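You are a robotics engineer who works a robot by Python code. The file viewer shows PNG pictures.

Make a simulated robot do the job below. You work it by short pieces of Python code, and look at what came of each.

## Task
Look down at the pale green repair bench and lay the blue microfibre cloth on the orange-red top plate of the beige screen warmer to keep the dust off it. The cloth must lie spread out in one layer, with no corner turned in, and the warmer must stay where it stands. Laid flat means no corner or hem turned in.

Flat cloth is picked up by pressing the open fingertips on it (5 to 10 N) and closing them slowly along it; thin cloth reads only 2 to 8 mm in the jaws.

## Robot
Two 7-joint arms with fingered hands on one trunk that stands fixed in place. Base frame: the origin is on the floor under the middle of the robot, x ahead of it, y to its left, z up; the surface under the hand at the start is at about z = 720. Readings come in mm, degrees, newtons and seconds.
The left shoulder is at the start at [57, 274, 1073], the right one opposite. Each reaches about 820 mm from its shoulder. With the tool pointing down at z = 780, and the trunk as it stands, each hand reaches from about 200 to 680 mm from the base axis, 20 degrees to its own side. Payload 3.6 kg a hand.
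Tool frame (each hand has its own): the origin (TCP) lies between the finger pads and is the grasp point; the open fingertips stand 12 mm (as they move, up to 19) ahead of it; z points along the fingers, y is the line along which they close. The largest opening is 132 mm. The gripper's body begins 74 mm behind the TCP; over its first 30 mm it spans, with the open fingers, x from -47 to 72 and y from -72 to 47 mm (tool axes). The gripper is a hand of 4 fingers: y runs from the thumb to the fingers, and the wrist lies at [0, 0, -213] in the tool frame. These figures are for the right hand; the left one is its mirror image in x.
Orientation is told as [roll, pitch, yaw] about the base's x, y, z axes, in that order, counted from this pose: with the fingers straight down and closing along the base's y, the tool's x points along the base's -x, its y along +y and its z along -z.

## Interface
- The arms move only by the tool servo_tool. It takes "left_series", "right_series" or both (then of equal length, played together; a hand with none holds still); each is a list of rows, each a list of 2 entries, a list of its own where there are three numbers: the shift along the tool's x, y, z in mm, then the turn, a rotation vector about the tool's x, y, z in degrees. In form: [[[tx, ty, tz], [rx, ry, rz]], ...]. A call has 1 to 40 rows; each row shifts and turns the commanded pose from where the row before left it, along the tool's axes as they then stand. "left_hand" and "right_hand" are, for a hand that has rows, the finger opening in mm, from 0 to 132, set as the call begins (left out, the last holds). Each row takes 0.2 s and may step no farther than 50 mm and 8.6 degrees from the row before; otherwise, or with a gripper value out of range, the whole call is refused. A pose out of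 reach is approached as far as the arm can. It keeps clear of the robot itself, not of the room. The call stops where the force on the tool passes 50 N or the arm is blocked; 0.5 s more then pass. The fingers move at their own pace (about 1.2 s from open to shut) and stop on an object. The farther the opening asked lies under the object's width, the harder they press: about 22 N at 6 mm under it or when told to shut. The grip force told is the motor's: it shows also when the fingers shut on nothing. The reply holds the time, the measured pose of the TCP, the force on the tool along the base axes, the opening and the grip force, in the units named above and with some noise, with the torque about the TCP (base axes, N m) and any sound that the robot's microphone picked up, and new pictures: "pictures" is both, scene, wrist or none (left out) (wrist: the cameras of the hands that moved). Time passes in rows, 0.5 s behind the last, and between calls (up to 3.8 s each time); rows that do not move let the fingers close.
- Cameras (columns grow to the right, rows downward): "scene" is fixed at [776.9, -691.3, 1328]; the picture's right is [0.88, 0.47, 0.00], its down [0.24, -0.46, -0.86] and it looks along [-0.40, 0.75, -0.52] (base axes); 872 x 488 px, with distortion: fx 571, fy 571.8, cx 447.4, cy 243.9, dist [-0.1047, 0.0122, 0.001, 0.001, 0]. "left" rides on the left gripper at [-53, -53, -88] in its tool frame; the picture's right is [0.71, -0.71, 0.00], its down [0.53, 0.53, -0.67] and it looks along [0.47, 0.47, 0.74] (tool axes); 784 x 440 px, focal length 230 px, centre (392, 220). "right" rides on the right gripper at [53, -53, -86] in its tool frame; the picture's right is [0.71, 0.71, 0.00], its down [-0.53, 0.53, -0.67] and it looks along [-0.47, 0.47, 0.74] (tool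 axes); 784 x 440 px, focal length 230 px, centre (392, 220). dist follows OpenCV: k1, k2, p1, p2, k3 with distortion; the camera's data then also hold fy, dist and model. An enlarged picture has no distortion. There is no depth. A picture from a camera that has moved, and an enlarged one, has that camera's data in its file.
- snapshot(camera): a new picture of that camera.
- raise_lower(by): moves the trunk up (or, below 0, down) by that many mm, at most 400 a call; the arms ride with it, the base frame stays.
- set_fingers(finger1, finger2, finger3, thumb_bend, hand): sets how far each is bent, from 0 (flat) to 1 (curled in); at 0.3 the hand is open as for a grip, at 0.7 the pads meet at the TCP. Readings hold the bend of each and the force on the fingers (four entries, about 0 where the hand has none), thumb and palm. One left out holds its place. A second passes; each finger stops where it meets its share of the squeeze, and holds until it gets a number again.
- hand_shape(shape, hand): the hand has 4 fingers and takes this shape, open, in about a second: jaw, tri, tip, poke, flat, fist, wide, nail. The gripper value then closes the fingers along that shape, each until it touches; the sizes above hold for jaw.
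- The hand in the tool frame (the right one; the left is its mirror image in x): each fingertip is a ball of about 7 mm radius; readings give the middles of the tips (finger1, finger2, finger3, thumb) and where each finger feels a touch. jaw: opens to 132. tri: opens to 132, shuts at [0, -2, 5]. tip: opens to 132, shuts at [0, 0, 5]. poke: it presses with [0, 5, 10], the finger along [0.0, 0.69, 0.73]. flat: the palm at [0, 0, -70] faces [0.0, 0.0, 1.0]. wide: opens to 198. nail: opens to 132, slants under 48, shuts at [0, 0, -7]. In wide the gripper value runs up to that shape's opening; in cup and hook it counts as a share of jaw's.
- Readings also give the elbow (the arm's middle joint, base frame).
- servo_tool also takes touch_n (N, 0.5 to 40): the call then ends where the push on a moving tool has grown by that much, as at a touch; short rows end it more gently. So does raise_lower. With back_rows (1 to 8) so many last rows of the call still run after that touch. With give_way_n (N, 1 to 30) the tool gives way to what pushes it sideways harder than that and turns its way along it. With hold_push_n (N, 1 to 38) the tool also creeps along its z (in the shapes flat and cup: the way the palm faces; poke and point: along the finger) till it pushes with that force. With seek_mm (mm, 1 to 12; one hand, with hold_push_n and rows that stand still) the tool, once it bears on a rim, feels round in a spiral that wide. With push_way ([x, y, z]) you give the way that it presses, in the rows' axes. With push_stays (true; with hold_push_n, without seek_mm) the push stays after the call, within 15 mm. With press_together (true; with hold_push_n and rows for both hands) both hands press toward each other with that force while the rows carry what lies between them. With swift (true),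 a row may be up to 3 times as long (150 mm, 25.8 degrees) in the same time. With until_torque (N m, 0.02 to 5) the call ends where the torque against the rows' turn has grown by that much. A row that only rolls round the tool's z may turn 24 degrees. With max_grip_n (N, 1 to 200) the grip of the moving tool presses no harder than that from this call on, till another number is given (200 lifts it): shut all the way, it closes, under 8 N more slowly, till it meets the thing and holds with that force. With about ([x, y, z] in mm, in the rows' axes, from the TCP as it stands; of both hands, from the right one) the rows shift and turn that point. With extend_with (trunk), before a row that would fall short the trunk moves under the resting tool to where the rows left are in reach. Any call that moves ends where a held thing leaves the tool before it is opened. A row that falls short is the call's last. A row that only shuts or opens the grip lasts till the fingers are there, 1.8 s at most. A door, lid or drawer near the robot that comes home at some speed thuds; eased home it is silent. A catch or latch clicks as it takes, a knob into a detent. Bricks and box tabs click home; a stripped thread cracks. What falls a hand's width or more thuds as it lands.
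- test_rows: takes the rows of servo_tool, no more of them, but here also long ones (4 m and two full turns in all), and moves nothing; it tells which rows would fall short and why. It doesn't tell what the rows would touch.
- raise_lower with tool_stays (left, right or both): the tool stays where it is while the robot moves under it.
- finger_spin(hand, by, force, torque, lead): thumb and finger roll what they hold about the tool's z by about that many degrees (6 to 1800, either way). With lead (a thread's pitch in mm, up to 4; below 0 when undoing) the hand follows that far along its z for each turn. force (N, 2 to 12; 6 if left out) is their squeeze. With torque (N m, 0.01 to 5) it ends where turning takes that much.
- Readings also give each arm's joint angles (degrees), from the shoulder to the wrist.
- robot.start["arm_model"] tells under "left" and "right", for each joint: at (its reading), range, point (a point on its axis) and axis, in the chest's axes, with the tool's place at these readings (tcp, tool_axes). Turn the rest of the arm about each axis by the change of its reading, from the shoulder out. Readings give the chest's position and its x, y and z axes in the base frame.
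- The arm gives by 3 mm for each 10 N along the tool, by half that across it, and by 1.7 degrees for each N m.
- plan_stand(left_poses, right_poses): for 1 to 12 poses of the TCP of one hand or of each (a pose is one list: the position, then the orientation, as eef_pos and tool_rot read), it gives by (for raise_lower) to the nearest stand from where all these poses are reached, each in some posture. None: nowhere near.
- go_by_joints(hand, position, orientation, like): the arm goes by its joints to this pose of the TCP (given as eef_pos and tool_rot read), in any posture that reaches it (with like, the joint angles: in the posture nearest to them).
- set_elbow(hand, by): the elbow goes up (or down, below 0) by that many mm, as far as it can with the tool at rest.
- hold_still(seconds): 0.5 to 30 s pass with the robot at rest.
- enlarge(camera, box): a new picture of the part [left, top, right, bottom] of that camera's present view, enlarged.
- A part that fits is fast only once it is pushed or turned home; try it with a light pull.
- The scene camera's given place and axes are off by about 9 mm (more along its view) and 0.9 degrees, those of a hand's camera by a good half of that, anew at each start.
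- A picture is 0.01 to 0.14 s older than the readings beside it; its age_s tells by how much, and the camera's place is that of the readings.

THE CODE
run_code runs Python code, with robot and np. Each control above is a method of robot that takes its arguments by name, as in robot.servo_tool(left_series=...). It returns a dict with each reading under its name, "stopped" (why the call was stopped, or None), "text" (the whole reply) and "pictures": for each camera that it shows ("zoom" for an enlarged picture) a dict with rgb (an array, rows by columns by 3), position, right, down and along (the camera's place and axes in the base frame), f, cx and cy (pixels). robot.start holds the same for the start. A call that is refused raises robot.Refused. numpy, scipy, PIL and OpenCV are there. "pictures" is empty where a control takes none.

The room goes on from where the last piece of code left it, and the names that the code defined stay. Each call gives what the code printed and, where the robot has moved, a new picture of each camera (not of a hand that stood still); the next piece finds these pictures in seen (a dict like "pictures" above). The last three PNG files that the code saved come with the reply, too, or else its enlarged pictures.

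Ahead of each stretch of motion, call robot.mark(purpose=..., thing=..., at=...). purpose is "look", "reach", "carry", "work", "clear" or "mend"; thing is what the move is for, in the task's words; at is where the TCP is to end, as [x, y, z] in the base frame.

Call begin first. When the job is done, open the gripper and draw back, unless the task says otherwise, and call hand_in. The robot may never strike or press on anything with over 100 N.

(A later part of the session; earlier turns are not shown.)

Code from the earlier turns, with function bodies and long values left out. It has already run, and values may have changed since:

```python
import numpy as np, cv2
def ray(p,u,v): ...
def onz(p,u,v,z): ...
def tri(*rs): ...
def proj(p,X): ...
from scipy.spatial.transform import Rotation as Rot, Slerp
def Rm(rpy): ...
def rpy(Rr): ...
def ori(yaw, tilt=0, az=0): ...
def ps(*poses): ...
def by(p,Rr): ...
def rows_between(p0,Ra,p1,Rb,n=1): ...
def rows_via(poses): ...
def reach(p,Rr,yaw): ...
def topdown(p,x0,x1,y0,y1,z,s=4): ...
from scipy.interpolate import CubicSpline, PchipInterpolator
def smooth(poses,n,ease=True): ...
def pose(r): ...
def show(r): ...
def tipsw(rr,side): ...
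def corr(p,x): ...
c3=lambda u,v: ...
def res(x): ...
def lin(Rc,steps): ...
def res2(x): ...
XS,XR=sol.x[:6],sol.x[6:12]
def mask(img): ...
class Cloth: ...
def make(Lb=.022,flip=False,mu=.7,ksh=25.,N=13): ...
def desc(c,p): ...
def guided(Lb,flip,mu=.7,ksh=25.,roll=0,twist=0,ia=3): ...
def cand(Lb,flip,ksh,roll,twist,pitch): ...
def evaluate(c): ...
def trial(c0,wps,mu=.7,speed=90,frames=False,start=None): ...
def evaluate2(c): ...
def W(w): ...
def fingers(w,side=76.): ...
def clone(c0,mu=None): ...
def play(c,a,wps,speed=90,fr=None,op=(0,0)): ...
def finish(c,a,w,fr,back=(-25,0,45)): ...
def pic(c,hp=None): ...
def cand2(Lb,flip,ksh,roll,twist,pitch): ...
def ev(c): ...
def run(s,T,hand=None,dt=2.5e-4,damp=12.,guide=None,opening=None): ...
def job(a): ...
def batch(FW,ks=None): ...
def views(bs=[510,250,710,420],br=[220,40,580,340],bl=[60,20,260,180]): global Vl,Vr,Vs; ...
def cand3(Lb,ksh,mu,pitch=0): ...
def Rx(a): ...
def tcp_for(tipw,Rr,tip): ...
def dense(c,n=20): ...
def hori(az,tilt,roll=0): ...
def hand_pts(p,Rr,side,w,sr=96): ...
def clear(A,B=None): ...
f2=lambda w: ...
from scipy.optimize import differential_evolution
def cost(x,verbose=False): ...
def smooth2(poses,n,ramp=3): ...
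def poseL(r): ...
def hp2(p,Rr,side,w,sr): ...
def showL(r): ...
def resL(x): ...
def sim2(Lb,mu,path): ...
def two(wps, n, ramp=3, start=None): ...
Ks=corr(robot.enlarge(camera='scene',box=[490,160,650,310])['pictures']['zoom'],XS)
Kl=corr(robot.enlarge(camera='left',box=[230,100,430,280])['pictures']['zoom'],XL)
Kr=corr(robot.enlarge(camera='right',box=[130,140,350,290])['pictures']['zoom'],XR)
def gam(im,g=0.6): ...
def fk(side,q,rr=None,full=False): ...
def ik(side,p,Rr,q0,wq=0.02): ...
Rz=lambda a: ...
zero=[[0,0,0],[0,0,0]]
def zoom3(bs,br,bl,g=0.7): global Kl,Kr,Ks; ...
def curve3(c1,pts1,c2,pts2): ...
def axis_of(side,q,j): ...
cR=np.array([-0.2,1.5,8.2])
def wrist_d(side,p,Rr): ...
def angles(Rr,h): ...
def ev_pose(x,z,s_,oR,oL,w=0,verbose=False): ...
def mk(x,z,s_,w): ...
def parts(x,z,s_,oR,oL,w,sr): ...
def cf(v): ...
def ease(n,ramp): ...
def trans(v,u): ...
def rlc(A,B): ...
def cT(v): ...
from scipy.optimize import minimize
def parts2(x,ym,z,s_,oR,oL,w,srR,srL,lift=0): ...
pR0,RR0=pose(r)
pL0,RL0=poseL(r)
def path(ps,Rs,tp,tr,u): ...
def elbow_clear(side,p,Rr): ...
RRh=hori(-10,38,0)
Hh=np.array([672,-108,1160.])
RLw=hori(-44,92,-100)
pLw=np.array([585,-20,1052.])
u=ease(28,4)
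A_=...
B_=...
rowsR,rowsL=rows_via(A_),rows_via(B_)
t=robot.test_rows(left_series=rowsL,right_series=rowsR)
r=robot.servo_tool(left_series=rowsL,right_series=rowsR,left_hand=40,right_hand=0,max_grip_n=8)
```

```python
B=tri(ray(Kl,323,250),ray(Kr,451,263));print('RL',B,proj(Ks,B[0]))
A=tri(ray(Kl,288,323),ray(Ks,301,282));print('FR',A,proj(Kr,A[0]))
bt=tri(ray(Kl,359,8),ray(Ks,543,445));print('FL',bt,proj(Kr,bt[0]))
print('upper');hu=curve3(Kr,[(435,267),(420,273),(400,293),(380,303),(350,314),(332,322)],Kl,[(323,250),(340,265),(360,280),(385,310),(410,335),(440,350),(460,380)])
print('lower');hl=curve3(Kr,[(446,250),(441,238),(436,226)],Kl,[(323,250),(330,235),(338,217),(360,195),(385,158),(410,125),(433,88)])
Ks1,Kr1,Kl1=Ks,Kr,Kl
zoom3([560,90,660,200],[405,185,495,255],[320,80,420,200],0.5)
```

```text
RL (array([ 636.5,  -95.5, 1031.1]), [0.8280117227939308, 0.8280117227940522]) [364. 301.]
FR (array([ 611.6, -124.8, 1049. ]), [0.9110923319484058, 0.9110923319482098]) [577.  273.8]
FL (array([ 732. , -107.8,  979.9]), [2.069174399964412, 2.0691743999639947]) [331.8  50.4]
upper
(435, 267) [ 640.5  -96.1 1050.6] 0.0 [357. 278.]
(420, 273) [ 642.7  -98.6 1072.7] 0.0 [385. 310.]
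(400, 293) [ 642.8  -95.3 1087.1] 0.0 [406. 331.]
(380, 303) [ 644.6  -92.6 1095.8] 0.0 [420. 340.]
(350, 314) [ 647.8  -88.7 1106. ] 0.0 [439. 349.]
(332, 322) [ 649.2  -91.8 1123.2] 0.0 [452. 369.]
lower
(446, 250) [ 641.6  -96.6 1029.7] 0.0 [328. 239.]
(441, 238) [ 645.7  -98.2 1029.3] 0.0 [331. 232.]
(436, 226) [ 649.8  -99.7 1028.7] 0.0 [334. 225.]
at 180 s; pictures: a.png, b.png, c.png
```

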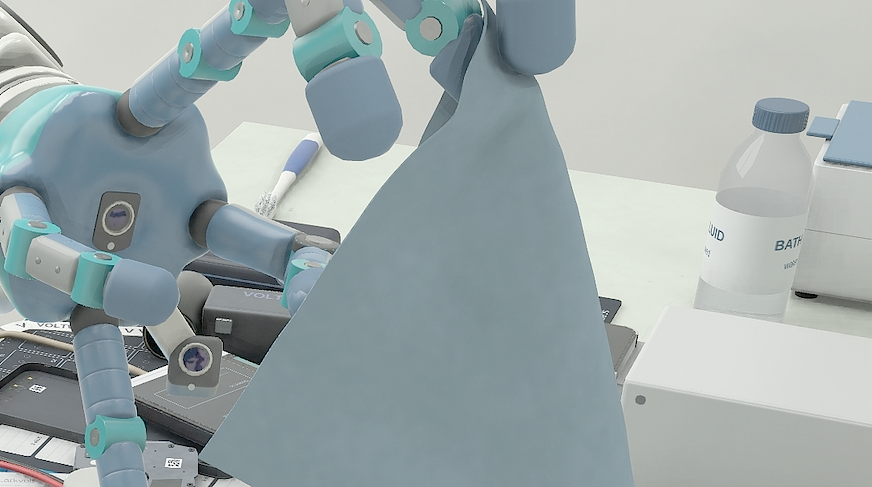

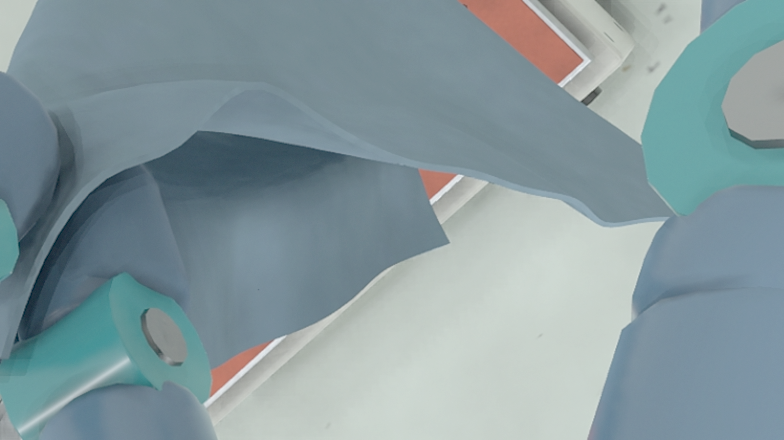

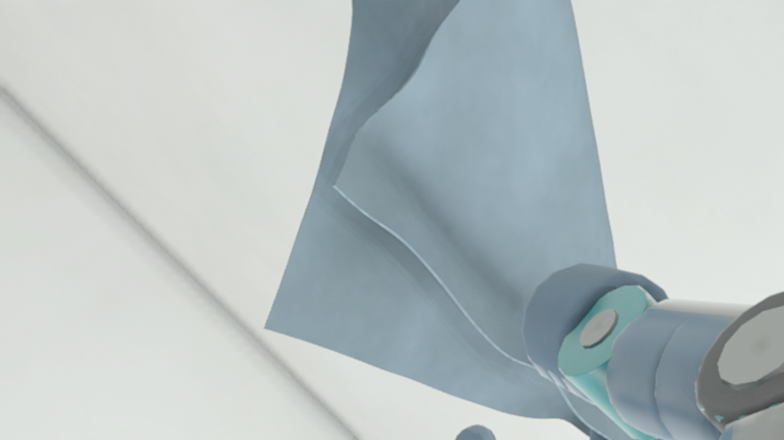

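```python
pL0,RL0=poseL(r);HR=hand_pts(*pose(r),'right',0,76)
Pt=B[0]+17*np.array([0.17,-0.04,0.98])+17*np.array([0.96,-0.2,-0.16]);print(Pt)
near=np.vstack([np.linspace(B[0],hu[0],4),hu]);near=np.vstack([near,near+[15,-3,-2],near[:7]+[30,1,-6]])
far=np.array([A[0]*(1-s_-t_)+s_*np.array([668,-122,1140.])+t_*np.array([690,-142,1010.]) for s_ in np.linspace(0,1,12) for t_ in np.linspace(0,1,12) if s_+t_<=1])
def cdist(H,Pts):
    d=np.linalg.norm(H[0][:,None]-Pts[None],axis=2)-H[1][:,None];i=np.unravel_index(d.argmin(),d.shape)[0];return round(float(d.min()),1),H[2][i]
for o in ((-40,98,-110),(-44,98,-110),(-36,98,-110),(-42,102,-104),(-42,94,-112)):
    Rg=hori(*o);pg=tcp_for(Pt,Rg,[0.3,0,7.7]);q,e=ik('left',pg,Rg,r['left_joint angles'])
    Hs=[hand_pts(pg-Rg[:,2]*b,Rg,'left',28,96) for b in (0,10,20,30,45)];Hc=hand_pts(pg,Rg,'left',0,80)
    sidec=(Hc[0][[i for i,n in enumerate(Hc[2]) if 'side' in n]],Hc[1][[i for i,n in enumerate(Hc[2]) if 'side' in n]],[n for n in Hc[2] if 'side' in n])
    print(o,np.round(pg),np.round(q),round(e,1),np.round(fk('left',q,full=True)[2][3]),'RL',round(min(rlc(HR,H) for H in Hs)),round(rlc(HR,Hc)),'near',min(cdist(H,near) for H in Hs),cdist(sidec,near),'far',min(cdist(H,far) for H in Hs),elbow_clear('left',pg,Rg)[0][:2])
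```

```text
[ 655.8  -99.6 1045. ]
(-40, 98, -110) [ 650.  -95. 1044.] [  58.   -6.  -15.   81. -164.   30.  112.] 0.1 [299. 195. 859.] RL 27 33 near (4.2, 'thtip') (13.9, 'side+1') far (4.4, 'f2') (41, 'mat')
(-44, 98, -110) [ 650.  -94. 1044.] [  64.    9.  -31.   80. -164.   24.  135.] 0.0 [332. 255. 891.] RL 25 33 near (3.2, 'thtip') (13.7, 'side+1') far (6.8, 'f2') (37, 'cap')
(-36, 98, -110) [ 650.  -95. 1044.] [  56.  -23.    4.   81. -164.   34.   85.] 3.8 [255. 121. 855.] RL 28 33 near (5.1, 'thtip') (13.2, 'side+1') far (2.2, 'f2') (39, 'mat')
(-42, 102, -104) [ 650.  -95. 1043.] [  59.    0.  -22.   79. -164.   21.  115.] 0.0 [310. 221. 863.] RL 32 30 near (4.1, 'thtip') (9.6, 'side+1') far (5.8, 'f2') (31, 'cap')
(-42, 94, -112) [ 650.  -95. 1044.] [  65.    8.  -29.   82. -164.   31.  135.] 0.0 [333. 247. 893.] RL 23 33 near (3.9, 'thtip') (13.0, 'side+1') far (5.2, 'f2') (47, 'cap')
at 180 s; pictures: none, as the robot has not moved
```

```python
Rg=hori(-43,94,-111);pg=tcp_for(Pt+[0,0.5,0],Rg,[0.3,0,7.7])
rowsL,ptsL=smooth2([(pL0,RL0),(pg-Rg[:,2]*50,Rg),(pg,Rg)],10,3)
print(min(rlc(HR,hand_pts(*p,'left',30,96)) for p in ptsL),min(cdist(hand_pts(*p,'left',30,96),near) for p in ptsL),min(cdist(hand_pts(*p,'left',30,96),far) for p in ptsL))
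t=robot.test_rows(left_series=rowsL);print(t['text'][:400])
assert t['text'].startswith('every row')
robot.mark(purpose='reach',thing='near-left corner of the blue microfibre cloth',at=pg.tolist())
r=robot.servo_tool(left_series=rowsL,left_hand=30)
showL(r)
zoom3([540,100,680,240],[390,175,510,275],[300,120,480,280],0.55)
for X in tipsw(r,'left'): print(np.round(X,1),np.round(proj(Ks,X)),np.round(proj(Kr,X)),np.round(proj(Kl,X)))
print(np.round(proj(Kr,Pt)),np.round(proj(Kl,Pt)),np.round(proj(Kl,B[0])))
```

```text
22.830675365845806 (4.9, 'thtip') (5.6, 'f2')
every row is in reach
left fingertips at the last pose, as now bent (base frame): [[625.0, -116.0, 954.0], [638.0, -114.0, 1054.0], [665.0, -61.0, 1130.0], [672.0, -79.0, 1035.0]]
  L eef_pos [650.4, -92.5, 1043.4]
  L tool_rot [101.6, 69.1, -122.3]
  L wrist_force [0.1, -0.6, -0.5]
  L grip_width 29.8
  L grip_force 0.0
  L fingertips [[-91.5, -0.6, -5.7], [0.5, 20.7, 4.6], [95.3, -0.6, -8.2], [0.3, -20.9, 4.6]]
  L joint angles [65.2, 8.9, -29.8, 81.6, -161.1, 30.0, 132.7]
  L elbow [335.2, 253.5, 896.7]
[ 629.2 -115.8  957.3] [277. 561.] [547. 133.] [-148. -144.]
[ 640.2 -109.3 1051.4] [342. 323.] [452. 182.] [313. 276.]
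[ 663.   -57.8 1131.6] [484.  53.] [ 68. 371.] [637. 456.]
[ 667.6  -81.6 1036.7] [439. 346.] [300. 166.] [452. 161.]
[377. 156.] [372. 216.] [290. 241.]
at 183 s; pictures: scene, left, a.png, b.png, c.png
```

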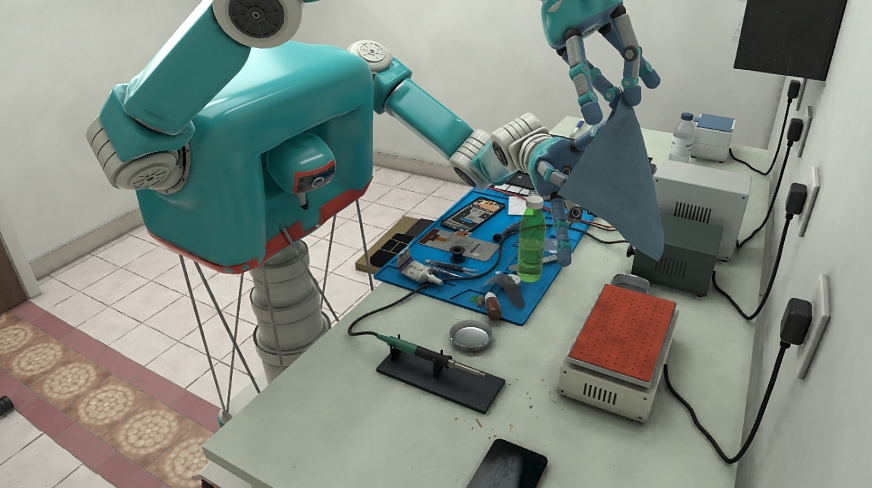

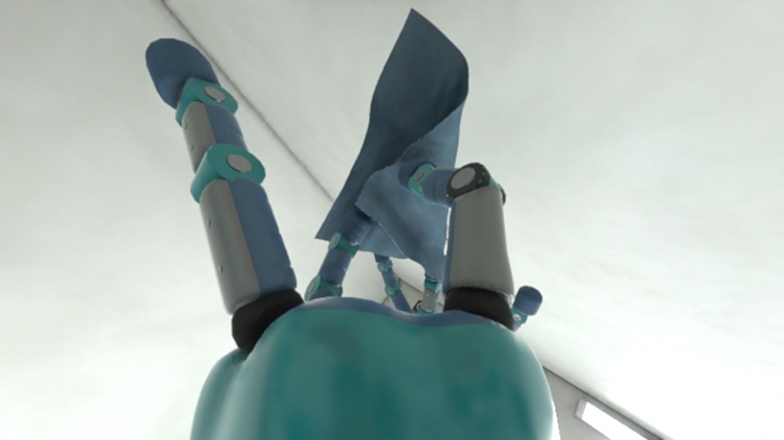

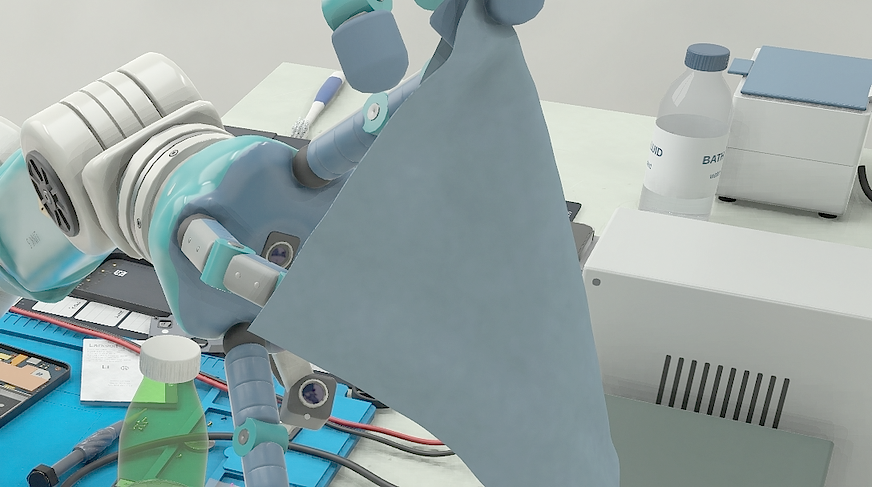

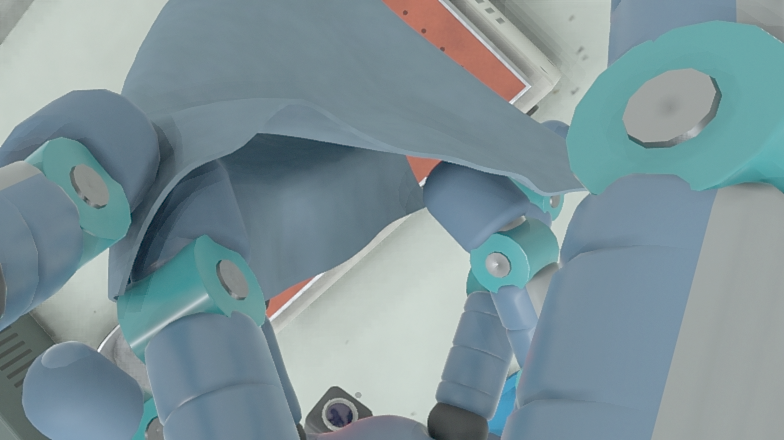

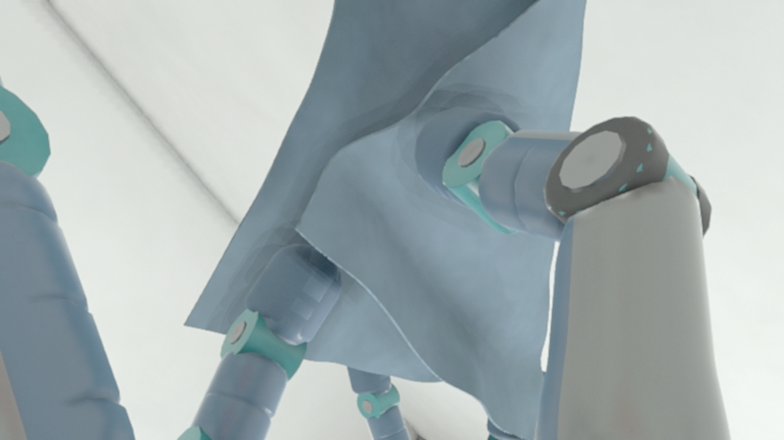

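```python
B=tri(ray(Kl,297,229),ray(Kr,424,208));print('RL',B)
print('upper');hu=curve3(Kr,[(405,216),(385,230),(360,255),(330,272),(300,283)],Kl,[(297,229),(320,252),(345,272),(370,295),(390,325),(415,360),(445,385),(475,405),(500,440)])
print('lower');hl=curve3(Kr,[(418,190),(412,172),(407,158)],Kl,[(297,229),(315,190),(335,153),(365,135),(410,115),(440,78),(490,35)])
print(np.mean(tipsw(r,'left')[1::2],0),poseL(r)[0]+poseL(r)[1]@[0.3,0,7.7])
```

```text
RL (array([ 639.1,  -94.6, 1030. ]), [0.2967713160317292, 0.29677131603135676])
upper
(405, 216) [ 641.5  -94.6 1046. ] 0.0 [347. 274.]
(385, 230) [ 642.6  -94.5 1063. ] 0.0 [386. 319.]
(360, 255) [ 642.7  -93.5 1081.9] 0.0 [422. 366.]
(330, 272) [ 644.4  -91.1 1093.7] 0.0 [451. 389.]
(300, 283) [ 646.8  -89.8 1104.5] 0.0 [475. 405.]
lower
(418, 190) [ 643.6  -96.5 1029.5] 0.0 [307. 207.]
(412, 172) [ 647.7  -98.6 1029.7] 0.0 [314. 191.]
(407, 158) [ 651.  -100.2 1029.8] 0.0 [321. 179.]
[ 653.9  -95.5 1044.1] [ 656.1  -97.7 1044.2]
at 183 s; pictures: none, as the robot has not moved
```

```python
pL0,RL0=poseL(r);p1=pL0+[3.5,-1.5,2.5]
robot.mark(purpose='reach',thing='near-left corner of the blue microfibre cloth (pinch it)',at=p1.tolist())
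r=robot.servo_tool(left_series=rows_between(pL0,RL0,p1,RL0,2)+[zero]*5,left_hand=0,max_grip_n=6)
showL(r);print(r['time_s'])
zoom3([540,100,680,240],[390,175,510,275],[310,140,470,280],0.55)
for X in tipsw(r,'left'): print(np.round(X,1),np.round(proj(Ks,X)),np.round(proj(Kr,X)),np.round(proj(Kl,X)))
```

```text
L eef_pos [657.3, -95.4, 1046.4]
  L tool_rot [101.6, 69.0, -122.2]
  L wrist_force [0.7, -0.3, 0.3]
  L grip_width 0.3
  L grip_force 5.5
  L fingertips [[-91.5, -0.6, -5.7], [0.3, 6.1, 9.6], [94.2, 0.7, -8.2], [0.1, -5.8, 8.0]]
  L joint angles [66.3, 8.5, -29.7, 79.8, -160.6, 29.3, 132.4]
  L elbow [339.9, 249.2, 903.5]
184.5
[ 636.1 -118.9  960.4] [294. 563.] [537. 111.] [-203. -229.]
[ 660.3 -105.9 1049.5] [404. 336.] [378. 126.] [362. 190.]
[ 668.9  -61.7 1134. ] [500.  52.] [ 52. 338.] [672. 454.]
[ 667.   -96.9 1045. ] [429. 341.] [335. 130.] [406. 158.]
at 185 s; pictures: scene, left, a.png, b.png, c.png
```

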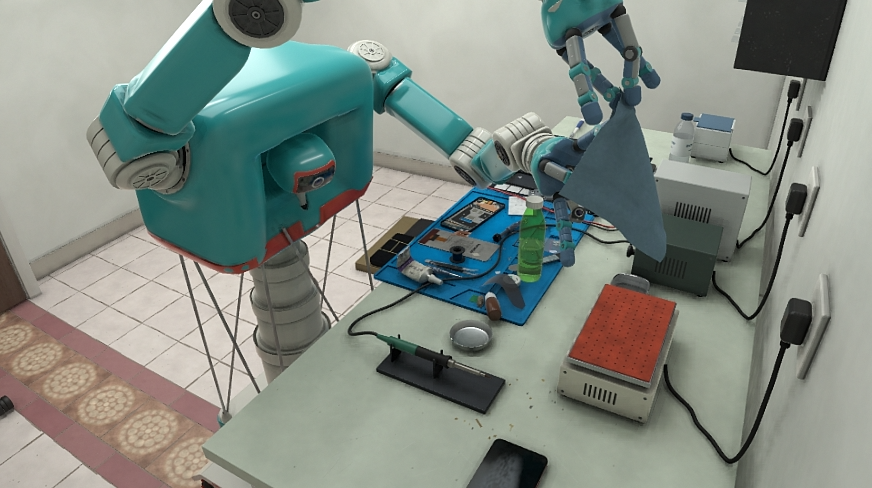

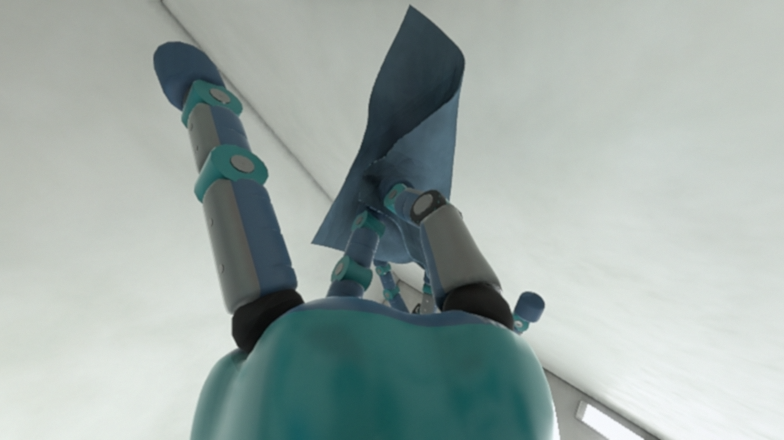

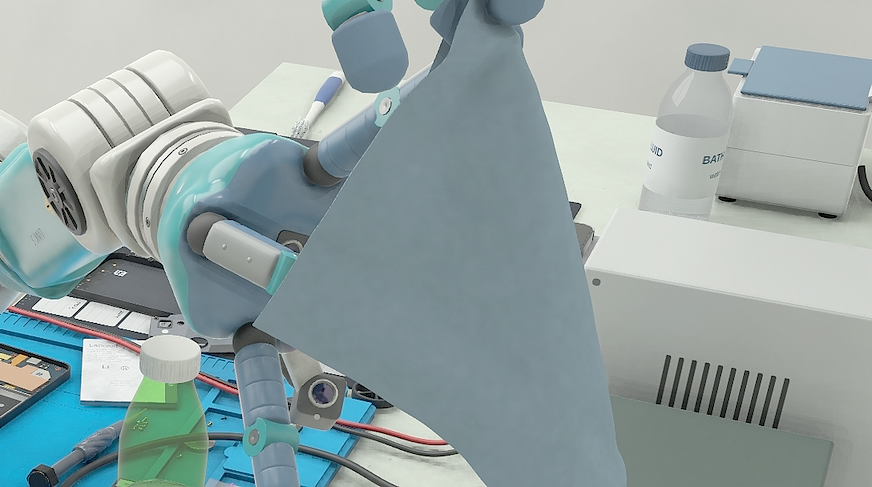

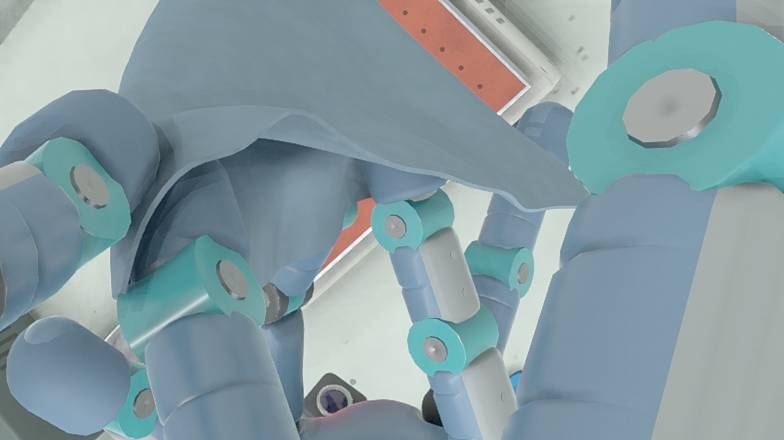

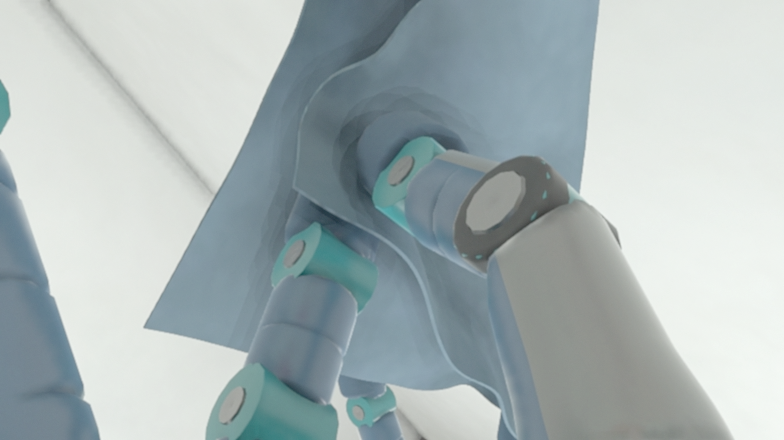

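```python
cR=np.array([-0.3,1.3,8.2]);cL=np.array([0.2,0.1,8.8])
pR0,RR0=pose(r);pL0,RL0=poseL(r);PR0=pR0+RR0@cR;PL0=pL0+RL0@cL;h0=PL0-PR0;s0=np.linalg.norm(h0);h0/=s0;print(PR0,PL0,s0,angles(RL0,-h0),angles(RR0,h0))
def cf(v,x,z,fin):
    RR,RL=hori(*v[:3]),hori(*v[3:]);aR=angles(RR,[0,1,0]);aL=angles(RL,[0,-1,0])
    c=(aR[0]-50)**2+(aL[0]+72)**2+.3*aR[1]**2+.3*aL[1]**2+.2*(v[1]-55)**2+.2*(v[4]-55)**2
    a=parts2(x,1,z,112,v[:3],v[3:],0,76,94);c+=30*max(0,17-a[0])**2+30*max(0,14-a[2][0])**2+30*max(0,16-a[3][0])**2
    if fin:
        b=parts2(x,1,z,112,v[:3],v[3:],22,96,96,11);c+=30*max(0,12-b[0])**2+30*max(0,12-b[2][0])**2+30*max(0,16-b[3][0])**2
    else:
        c+=10*max(0,wrist_d('right',tcp_for([x,-56,z],RR,cR),RR)-595)**2+10*max(0,wrist_d('left',tcp_for([x,56,z],RL,cL),RL)-595)**2
    return c
for x,z,fin in ((768,920,0),(645,812,1)):
  for seed in (0,1):
    s=differential_evolution(cf,[(30,65),(40,70),(-15,25),(-40,0),(30,70),(-50,-10)],args=(x,z,fin),seed=seed,maxiter=25,popsize=8,polish=False)
    v=s.x;print(np.round(v),round(s.fun),np.round(angles(hori(*v[:3]),[0,1,0])),np.round(angles(hori(*v[3:]),[0,-1,0])),parts2(x,1,z,112,v[:3],v[3:],0,76,94),parts2(x,1,z,112,v[:3],v[3:],22,96,96,11)[0])
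```

```text
[ 673.8 -107.9 1158. ] [ 663.7 -101.4 1047.3] 111.44693765726352 (np.float64(-79.1432086743846), np.float64(19.15690434224459)) (np.float64(2.8296218701526548), np.float64(43.784233800828474))
[ 45.  65.  12. -27.  45. -28.] 83 [50. -9.] [-71.   8.] (16.9, (88.9, 'R', 'f2tip', 'wall'), (35.2, 'R', 'side+1', 'wall'), (72.9, 'L', 'th', 'wall')) 19.5
[ 44.  67.  10. -27.  46. -27.] 82 [50. -8.] [-71.   7.] (16.9, (88.7, 'R', 'f2tip', 'wall'), (34.8, 'R', 'side+1', 'wall'), (73.4, 'L', 'th', 'wall')) 19.6
[ 39.  70.   1. -25.  46. -21.] 113 [ 53. -12.] [-72.   3.] (17.2, (0.3, 'R', 'f2', 'plate'), (14.1, 'R', 'side+1', 'plate'), (16.2, 'L', 'neck', 'cap')) 14.3
[ 39.  68.   1. -27.  46. -22.] 115 [ 53. -13.] [-71.   2.] (17.4, (0.7, 'R', 'f2', 'plate'), (13.8, 'R', 'side+1', 'plate'), (17.2, 'L', 'neck', 'cap')) 15.1
at 185 s; pictures: none, as the robot has not moved
```

```python
print(parts2(645,1,812,112,(42,58,2),(-25,44,-27),0,76,94),parts2(645,1,812,112,(42,58,2),(-25,44,-27),22,96,96,11))
oR1,oL1=(44,64,9),(-26,48,-30);m0=(PR0+PL0)/2;m1=np.array([770,1,946.]);s1=111
sR=Slerp([0,1],Rot.from_matrix([RR0,hori(*oR1)]));sL=Slerp([0,1],Rot.from_matrix([RL0,hori(*oL1)]))
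mc=PchipInterpolator([0,.5,1],[m0,[722,-48,1040],m1]);axh=np.cross(h0,[0,1,0]);an=np.arccos(h0[1]);axh/=np.linalg.norm(axh)
def trans(v,u):
    A_=[];B_=[]
    for t in u:
        b=4*t*(1-t);h=Rot.from_rotvec(np.radians(v[6:9])*b).apply(Rot.from_rotvec(axh*an*t).apply(h0));s_=s0+(s1-s0)*t-5*b;m=mc(t)
        Ra=(Rot.from_rotvec(np.radians(v[0:3])*b)*sR(t)).as_matrix();Rb=(Rot.from_rotvec(np.radians(v[3:6])*b)*sL(t)).as_matrix()
        A_.append((m-h*s_/2-Ra@cR,Ra));B_.append((m+h*s_/2-Rb@cL,Rb))
    return A_,B_
def cT(v):
    A_,B_=trans(v,np.linspace(.1,.9,9));return sum(20*max(0,20-rlc(hand_pts(*p,'right',0,76),hand_pts(*q,'left',0,94)))**2 for p,q in zip(A_,B_))+np.sum(np.array(v)**2)
s=minimize(cT,np.zeros(9),method='BFGS',options=dict(maxiter=25,eps=1e-2));vT=s.x;print(np.round(vT,1),s.fun)
A_,B_=trans(vT,ease(22,4))
for p,q in list(zip(A_,B_))[::2]:
    h=q[0]+q[1]@cL-p[0]-p[1]@cR;h/=np.linalg.norm(h)
    print(np.round(p[0]),np.round(q[0]),np.round(angles(p[1],h)),np.round(angles(q[1],-h)),clear(hand_pts(*p,'right',0,76),hand_pts(*q,'left',0,94))[:2],round(wrist_d('right',*p)),elbow_clear('left',*q)[0][:2])
rowsR,rowsL=rows_via(A_),rows_via(B_)
print(max(np.linalg.norm(k[1]) for k in rowsR+rowsL),max(np.linalg.norm(k[0]) for k in rowsR+rowsL))
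print(robot.test_rows(left_series=rowsL,right_series=rowsR)['text'])
```

```text
(15.7, (3.1, 'R', 'f2', 'plate'), (12.1, 'R', 'side+1', 'plate'), (22.7, 'L', 'neck', 'cap')) (9.1, (4.0, 'R', 'f2', 'plate'), (47.2, 'R', 'side+1', 'body'), (31.2, 'L', 'neck', 'cap'))
[ 37.    1.9 -67.3 -24.8  58.8  29.5 -20.7   0.7  31.2] 32605.348390306637
[ 670. -108. 1165.] [ 657.  -95. 1046.] [ 3. 44.] [-79.  19.] [(21.4, 'RL', 'side-1', 'side+1'), (111.2, 'L', 'wrist', 'cap')] 584 (46, 'cap')
[ 674. -104. 1162.] [ 660.  -92. 1044.] [-6. 44.] [-84.  24.] [(25.4, 'RL', 'side-1', 'side+1'), (128.7, 'L', 'wrist', 'cap')] 588 (55, 'cap')
[ 684.  -95. 1153.] [ 667.  -83. 1039.] [-22.  41.] [-96.  34.] [(36.7, 'RL', 'side-1', 'side+1'), (124.4, 'R', 'side-1', 'wall')] 596 (71, 'cap')
[ 698.  -83. 1138.] [ 677.  -69. 1029.] [-39.  37.] [-111.   42.] [(35.3, 'RL', 'side+1', 'f2'), (96.5, 'R', 'side-1', 'wall')] 604 (83, 'cap')
[ 713.  -74. 1121.] [ 686.  -53. 1018.] [-52.  35.] [-119.   47.] [(21.7, 'RL', 'side+1', 'f2'), (77.4, 'R', 'side-1', 'wall')] 610 (95, 'cap')
[ 728.  -67. 1103.] [ 694.  -35. 1006.] [-64.  39.] [-118.   49.] [(21.5, 'RL', 'f2', 'body'), (63.5, 'R', 'side-1', 'wall')] 612 (114, 'cap')
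[ 742.  -62. 1081.] [703. -16. 993.] [-78.  51.] [-108.   46.] [(19.2, 'RL', 'body', 'body'), (54.5, 'R', 'side-1', 'wall')] 605 (151, 'cap')
[ 754.  -61. 1056.] [714.   5. 981.] [-100.   70.] [-95.  38.] [(23.5, 'RL', 'f2', 'f2'), (52.9, 'R', 'side-1', 'wall')] 585 (172, 'cap')
[ 762.  -62. 1026.] [727.  26. 969.] [112.  77.] [-84.  26.] [(10.1, 'RL', 'side-1', 'side+1'), (61.0, 'L', 'side+1', 'wall')] 557 (169, 'cap')
[765. -63. 990.] [744.  45. 960.] [76. 38.] [-75.  15.] [(-10.0, 'RL', 'side-1', 'side+1'), (69.2, 'R', 'side+1', 'wall')] 543 (164, 'cap')
[766. -61. 963.] [758.  56. 954.] [59.  4.] [-71.  12.] [(13.0, 'RL', 'side-1', 'side+1'), (43.0, 'R', 'side+1', 'wall')] 560 (119, 'cap')
[765. -60. 951.] [764.  60. 952.] [ 51. -11.] [-71.  11.] [(20.9, 'RL', 'side-1', 'side+1'), (32.6, 'R', 'side+1', 'wall')] 577 (96, 'cap')
14.444493980861802 18.252785654973597
left hand would fall short: row 14, 15, 16, 17, 18 (row 14: the arm is stretched; short by 7.0 mm and 4.0 degrees; another posture of the arm reaches the last pose; with extend_with the robot looks for a place from which the rows are in reach)
right hand would fall short: row 7, 8, 9, 10, 11, 12 (row 7: the arm is stretched; short by 13.0 mm and 7.0 degrees; another posture of the arm reaches the last pose; with extend_with the robot looks for a place from which the rows are in reach)
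left fingertips at the last pose, as now bent (base frame): [[769.0, 133.0, 921.0], [764.0, 56.0, 942.0], [756.0, -16.0, 982.0], [771.0, 59.0, 951.0]]
right fingertips at the last pose, as now bent (base frame): [[815.0, -116.0, 939.0], [769.0, -56.0, 942.0], [720.0, -2.0, 960.0], [771.0, -56.0, 952.0]]
at 186 s; pictures: scene
```

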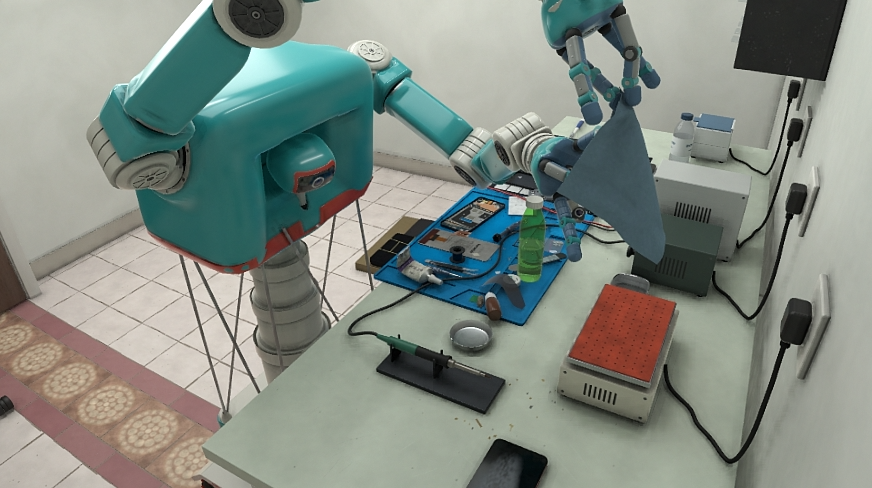

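```python
def cf(v,x,z,fin):
    RR,RL=hori(*v[:3]),hori(*v[3:]);aR=angles(RR,[0,1,0]);aL=angles(RL,[0,-1,0])
    c=(aR[0]-50)**2+(aL[0]+76)**2+.3*aR[1]**2+.3*aL[1]**2+.2*(v[1]-55)**2+.2*(v[4]-55)**2
    a=parts2(x,-1,z,112,v[:3],v[3:],0,76,94);c+=30*max(0,17-a[0])**2+30*max(0,11-a[2][0])**2+30*max(0,12-a[3][0])**2+30*max(0,3-a[1][0])**2
    c+=max(0,(94*RL[2,0]-9*RL[2,2])-(-76*RR[2,0]+4*RR[2,2])+10)**2
    if fin:
        b=parts2(x,-1,z,112,v[:3],v[3:],22,96,96,11);c+=30*max(0,10-b[0])**2+30*max(0,10-b[2][0])**2+30*max(0,12-b[3][0])**2
    else:
        c+=10*max(0,wrist_d('right',tcp_for([x,-56,z],RR,cR),RR)-595)**2+10*max(0,wrist_d('left',tcp_for([x,56,z],RL,cL),RL)-595)**2
    return c
for x,z,fin in ((768,920,0),(645,812,1)):
  for seed in (0,1):
    s=differential_evolution(cf,[(15,70),(35,75),(10,55),(-50,0),(30,75),(-15,25)],args=(x,z,fin),seed=seed,maxiter=30,popsize=8,polish=False)
    v=s.x;print(np.round(v),round(s.fun),np.round(angles(hori(*v[:3]),[0,1,0])),np.round(angles(hori(*v[3:]),[0,-1,0])),parts2(x,-1,z,112,v[:3],v[3:],0,76,94),parts2(x,-1,z,112,v[:3],v[3:],22,96,96,11)[::2])
```

```text
[ 48.  57.  40. -16.  64.   1.] 50 [51.  7.] [-76.  -8.] (16.9, (90.5, 'R', 'f2tip', 'wall'), (56.6, 'R', 'side+1', 'wall'), (69.7, 'L', 'side-1', 'wall')) (18.5, (48.7, 'R', 'side+1', 'wall'))
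[ 49.  57.  41. -16.  65.  -0.] 51 [50.  7.] [-76.  -7.] (16.8, (90.5, 'R', 'f2tip', 'wall'), (57.0, 'R', 'side+1', 'wall'), (70.6, 'L', 'side-1', 'wall')) (19.3, (49.2, 'R', 'side+1', 'wall'))
[ 48.  41.  44. -15.  52.   4.] 212 [61.  3.] [-78. -13.] (16.9, (5.7, 'L', 'f2tip', 'plate'), (10.7, 'R', 'side+1', 'body'), (12.9, 'L', 'wrist', 'cap')) (13.0, (35.6, 'R', 'side+1', 'body'))
[ 49.  40.  46. -18.  50.  -0.] 209 [61.  4.] [-76. -11.] (17.0, (6.0, 'L', 'f2tip', 'plate'), (10.5, 'R', 'side+1', 'body'), (16.0, 'L', 'neck', 'cap')) (15.2, (35.5, 'R', 'side+1', 'body'))
at 186 s; pictures: none, as the robot has not moved
```

```python
oR1,oL1=(48,57,40),(-17,62,1);m1=np.array([770,-1,946.]);s1=111
sR=Slerp([0,1],Rot.from_matrix([RR0,hori(*oR1)]));sL=Slerp([0,1],Rot.from_matrix([RL0,hori(*oL1)]))
mc=PchipInterpolator([0,.5,1],[m0,[712,-50,1035],m1])
def cT(v):
    A_,B_=trans(v,np.linspace(.1,.9,9));return sum(20*max(0,18-rlc(hand_pts(*p,'right',0,76),hand_pts(*q,'left',0,94)))**2 for p,q in zip(A_,B_))+np.sum(np.array(v)**2)
print([round(rlc(hand_pts(*p,'right',0,76),hand_pts(*q,'left',0,94))) for p,q in zip(*trans(np.zeros(9),np.linspace(0,1,11)))])
s=minimize(cT,np.zeros(9),method='L-BFGS-B',bounds=[(-25,25)]*9,options=dict(maxiter=25,eps=1e-2));vT=s.x;print(np.round(vT,1),s.fun)
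A_,B_=trans(vT,ease(23,4))
for p,q in list(zip(A_,B_))[::2]+[(A_[-1],B_[-1])]:
    h=q[0]+q[1]@cL-p[0]-p[1]@cR;h/=np.linalg.norm(h)
    print(np.round(p[0]),np.round(q[0]),np.round(angles(p[1],h)),np.round(angles(q[1],-h)),clear(hand_pts(*p,'right',0,76),hand_pts(*q,'left',0,94))[:2],round(wrist_d('right',*p)),round(wrist_d('left',*q)),elbow_clear('left',*q)[0][:2])
rowsR,rowsL=rows_via(A_),rows_via(B_)
print(max(np.linalg.norm(k[1]) for k in rowsR+rowsL),max(np.linalg.norm(k[0]) for k in rowsR+rowsL))
print(robot.test_rows(left_series=rowsL,right_series=rowsR)['text'])
```

```text
[21, 18, 15, 14, 13, 14, 15, 16, 17, 17, 16]
[ 1.6  0.6  0.1 -0.8 -2.4 -1.7 -1.3  1.6  1.5] 20.21056329054857
[ 670. -108. 1165.] [ 657.  -95. 1046.] [ 3. 44.] [-79.  19.] [(21.4, 'RL', 'side-1', 'side+1'), (111.2, 'L', 'wrist', 'cap')] 584 499 (46, 'cap')
[ 672. -107. 1161.] [ 659.  -89. 1043.] [ 5. 44.] [-78.  17.] [(20.8, 'RL', 'side-1', 'side+1'), (108.3, 'L', 'wrist', 'cap')] 582 499 (45, 'cap')
[ 678. -104. 1151.] [ 665.  -75. 1037.] [ 9. 45.] [-77.  14.] [(19.3, 'RL', 'side-1', 'side+1'), (104.0, 'L', 'wrist', 'cap')] 577 499 (43, 'cap')
[ 687. -101. 1134.] [ 673.  -56. 1027.] [17. 45.] [-75.   9.] [(18.4, 'RL', 'side-1', 'side+1'), (103.5, 'L', 'wrist', 'cap')] 571 500 (42, 'cap')
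[ 696.  -98. 1115.] [ 682.  -37. 1017.] [24. 43.] [-73.   4.] [(17.8, 'RL', 'side-1', 'side+1'), (107.3, 'L', 'wrist', 'cap')] 567 503 (42, 'cap')
[ 706.  -94. 1095.] [ 692.  -19. 1007.] [30. 40.] [-72.   0.] [(18.6, 'RL', 'side-1', 'side+1'), (113.1, 'L', 'wrist', 'cap')] 563 506 (43, 'cap')
[ 716.  -90. 1073.] [703.  -3. 998.] [36. 36.] [-71.  -3.] [(18.3, 'RL', 'f2', 'side+1'), (118.9, 'L', 'wrist', 'cap')] 562 511 (45, 'cap')
[ 726.  -85. 1049.] [715.  13. 988.] [41. 31.] [-70.  -5.] [(17.9, 'RL', 'f2', 'side+1'), (108.7, 'R', 'side+1', 'wall')] 563 517 (47, 'cap')
[ 737.  -79. 1023.] [727.  27. 978.] [44. 25.] [-71.  -6.] [(17.9, 'RL', 'f2', 'side+1'), (93.9, 'R', 'side+1', 'wall')] 567 525 (48, 'cap')
[748. -73. 996.] [741.  40. 967.] [47. 18.] [-72.  -7.] [(18.3, 'RL', 'f2', 'side+1'), (78.6, 'R', 'side+1', 'wall')] 575 533 (48, 'cap')
[759. -67. 969.] [754.  51. 957.] [50. 11.] [-74.  -8.] [(18.8, 'RL', 'side-1', 'side+1'), (64.5, 'R', 'side+1', 'wall')] 586 543 (48, 'cap')
[765. -63. 954.] [761.  56. 951.] [51.  8.] [-75.  -9.] [(16.8, 'RL', 'side-1', 'side+1'), (56.4, 'R', 'side+1', 'wall')] 594 549 (48, 'cap')
[766. -62. 951.] [763.  57. 950.] [51.  7.] [-75.  -9.] [(16.4, 'RL', 'side-1', 'side+1'), (54.8, 'R', 'side+1', 'wall')] 595 550 (47, 'cap')
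5.88809830432241 15.959969403996338
every row is in reach
left fingertips at the last pose, as now bent (base frame): [[786.0, 133.0, 950.0], [766.0, 56.0, 941.0], [736.0, -21.0, 948.0], [768.0, 55.0, 952.0]]
right fingertips at the last pose, as now bent (base frame): [[793.0, -119.0, 909.0], [767.0, -57.0, 942.0], [743.0, -3.0, 990.0], [773.0, -60.0, 950.0]]
at 186 s; pictures: scene
```

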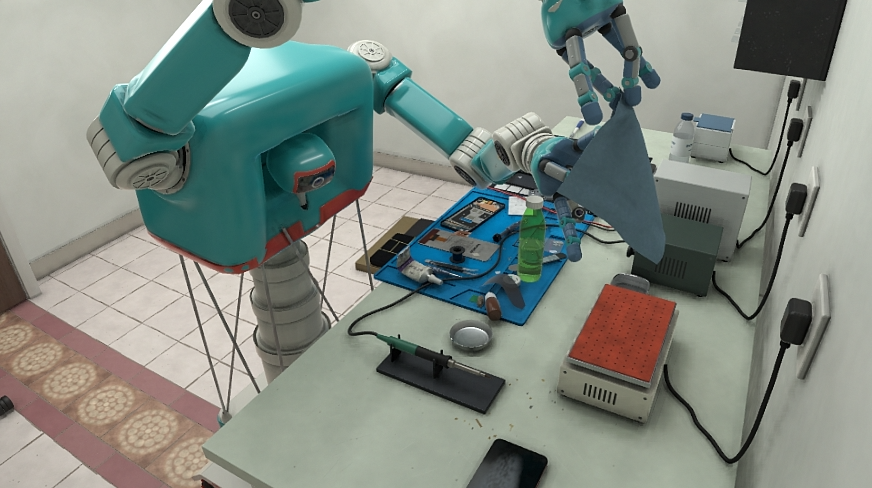

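```python
robot.mark(purpose='carry',thing='blue microfibre cloth (stretch its hem level behind the top plate)',at=A_[-1][0].tolist())
r=robot.servo_tool(left_series=rowsL+[zero],right_series=rowsR+[zero])
show(r);showL(r)
PR=np.mean(tipsw(r,'right')[1::2],0);PL=np.mean(tipsw(r,'left')[1::2],0);print(PR,PL,np.linalg.norm(PR-PL))
zoom3([620,190,780,370],[280,130,540,290],[240,120,480,280],0.6)
```

```text
stopped None t 190.9
  eef_pos [766.5, -63.7, 952.0]
  tool_rot [-49.4, -32.6, 112.8]
  wrist_force [0.0, 0.0, -1.0]
  wrist_torque [-0.01, 0.04, -0.02]
  grip_width 0.0
  grip_force 8.2
  finger forces [0.1, 0.0, 0.0, 0.0, 0.0, 0.1]
  fingertips [[74.2, 0.1, 4.3], [-0.4, 6.0, 9.7], [-75.5, -0.5, 4.0], [-0.3, -3.4, 6.8]]
  joint angles [100.1, 28.8, -92.7, 35.3, -37.1, 35.8, -0.6]
  elbow [370.2, -291.0, 1085.0]
  L eef_pos [758.9, 58.4, 950.1]
  L tool_rot [-61.8, -0.9, 72.4]
  L wrist_force [-0.3, 1.0, 0.3]
  L grip_width 0.3
  L grip_force 5.8
  L fingertips [[-81.4, 0.1, 2.2], [0.3, 6.1, 9.6], [75.7, 0.1, 3.4], [0.9, -5.3, 6.8]]
  L joint angles [99.5, 32.3, -87.8, 62.8, -128.7, 36.3, 61.6]
  L elbow [370.3, 310.9, 1089.2]
[770.1 -58.2 946.8] [765.4  55.8 945.9] 114.0324867969528
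at 191 s; pictures: scene, right, left, a.png, b.png, c.png
```

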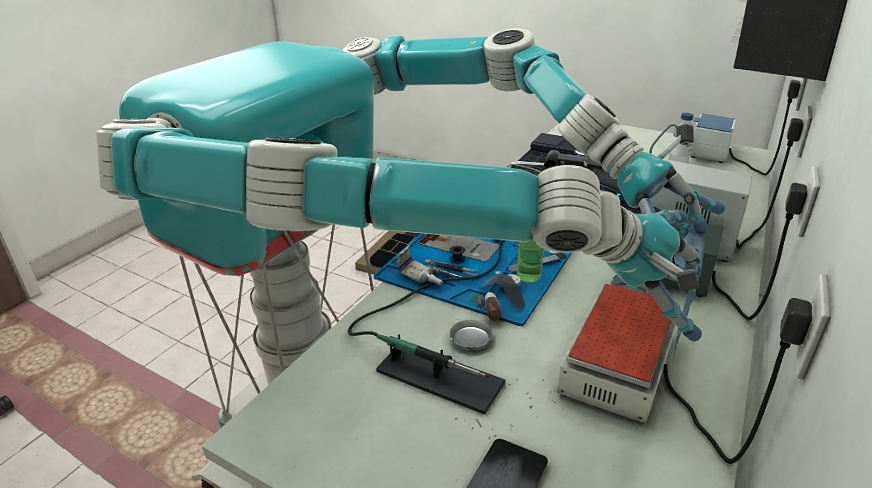

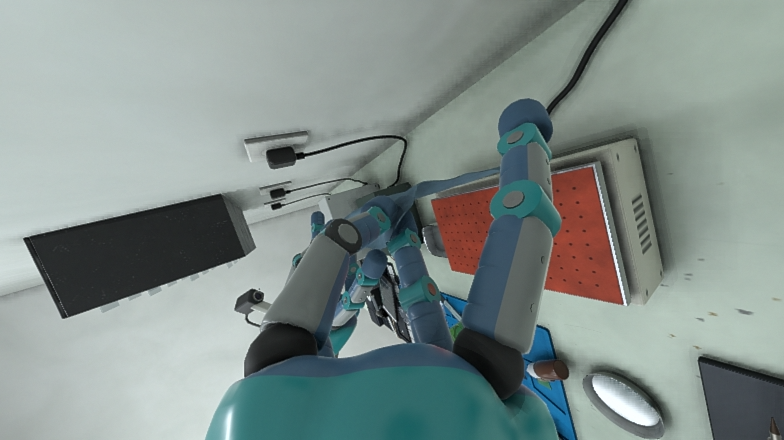

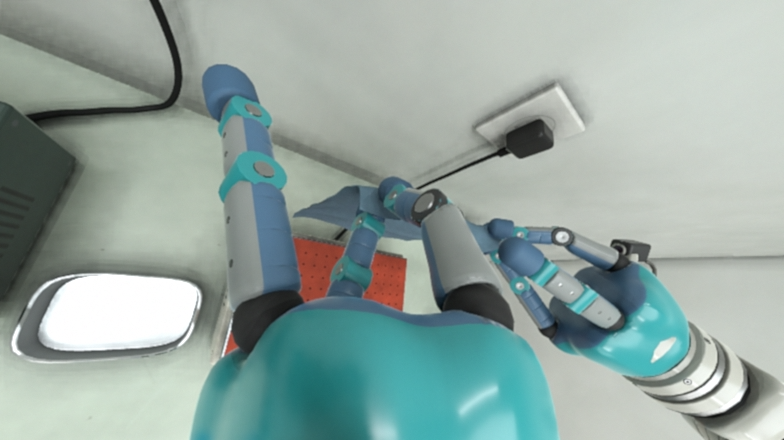

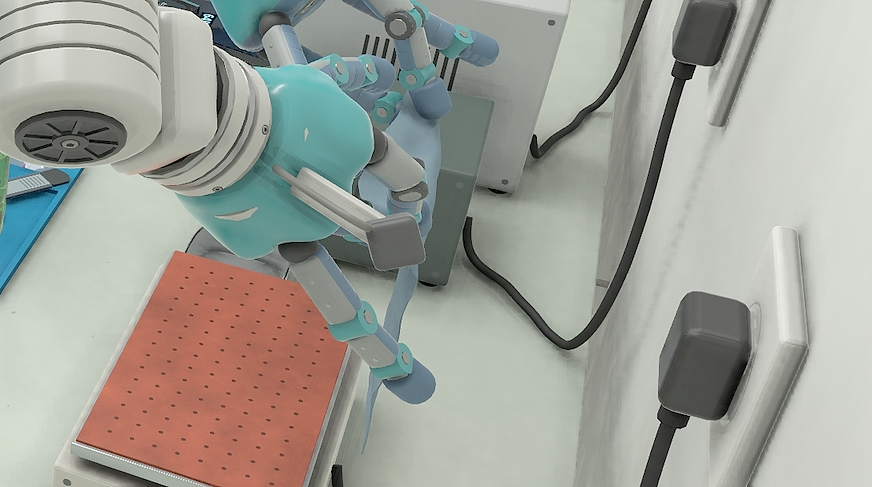

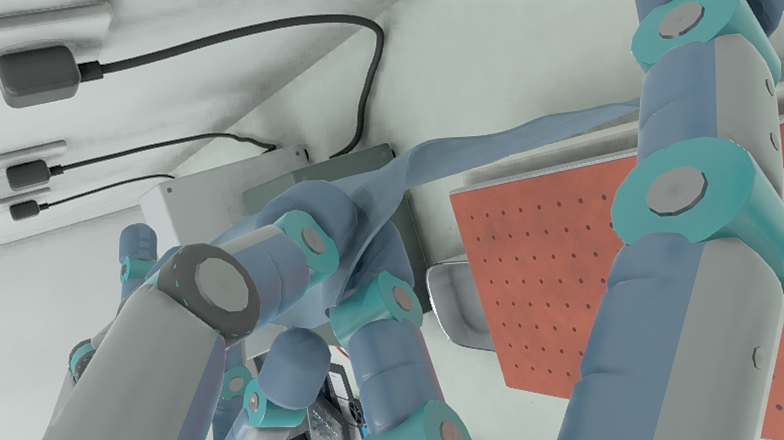

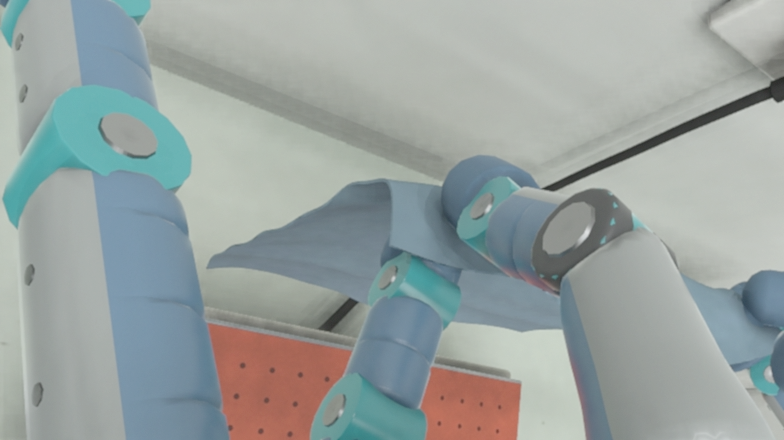

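```python
for cam,uv,nm in ((Kl,(207,267),'FL'),(Ks,(363,455),'FR'),(Kl,(525,330),'FR?')):
    for z in (835,830,825,820,815):
        X=onz(cam,*uv,z);print(nm,np.round(X,1),np.round(proj(Ks,X)),np.round(proj(Kr,X)),np.round(proj(Kl,X)))
```

```text
FL [767.6  79.3 835. ] [391. 267.] [399. 189.] [207. 267.]
FL [768.8  78.1 830. ] [391. 276.] [408. 183.] [207. 267.]
FL [769.9  77.  825. ] [391. 284.] [416. 178.] [207. 267.]
FL [771.1  75.9 820. ] [391. 293.] [425. 173.] [207. 267.]
FL [772.3  74.8 815. ] [391. 302.] [433. 167.] [207. 267.]
FR [779.4 -88.2 835. ] [363. 455.] [748.  44.] [568. 331.]
FR [779.3 -82.1 830. ] [363. 455.] [735.  49.] [551. 330.]
FR [779.3 -76.1 825. ] [363. 455.] [722.  53.] [535. 329.]
FR [779.3 -70.  820. ] [363. 455.] [711.  58.] [519. 327.]
FR [779.2 -64.  815. ] [363. 455.] [701.  62.] [503. 326.]
FR? [774.6 -60.7 835. ] [362. 418.] [655.  93.] [525. 330.]
FR? [776.  -65.1 830. ] [362. 432.] [678.  81.] [525. 330.]
FR? [777.3 -69.5 825. ] [361. 445.] [701.  68.] [525. 330.]
FR? [778.6 -73.9 820. ] [360. 459.] [725.  55.] [525. 330.]
FR? [780.  -78.3 815. ] [360. 473.] [750.  42.] [525. 330.]
at 191 s; pictures: none, as the robot has not moved
```

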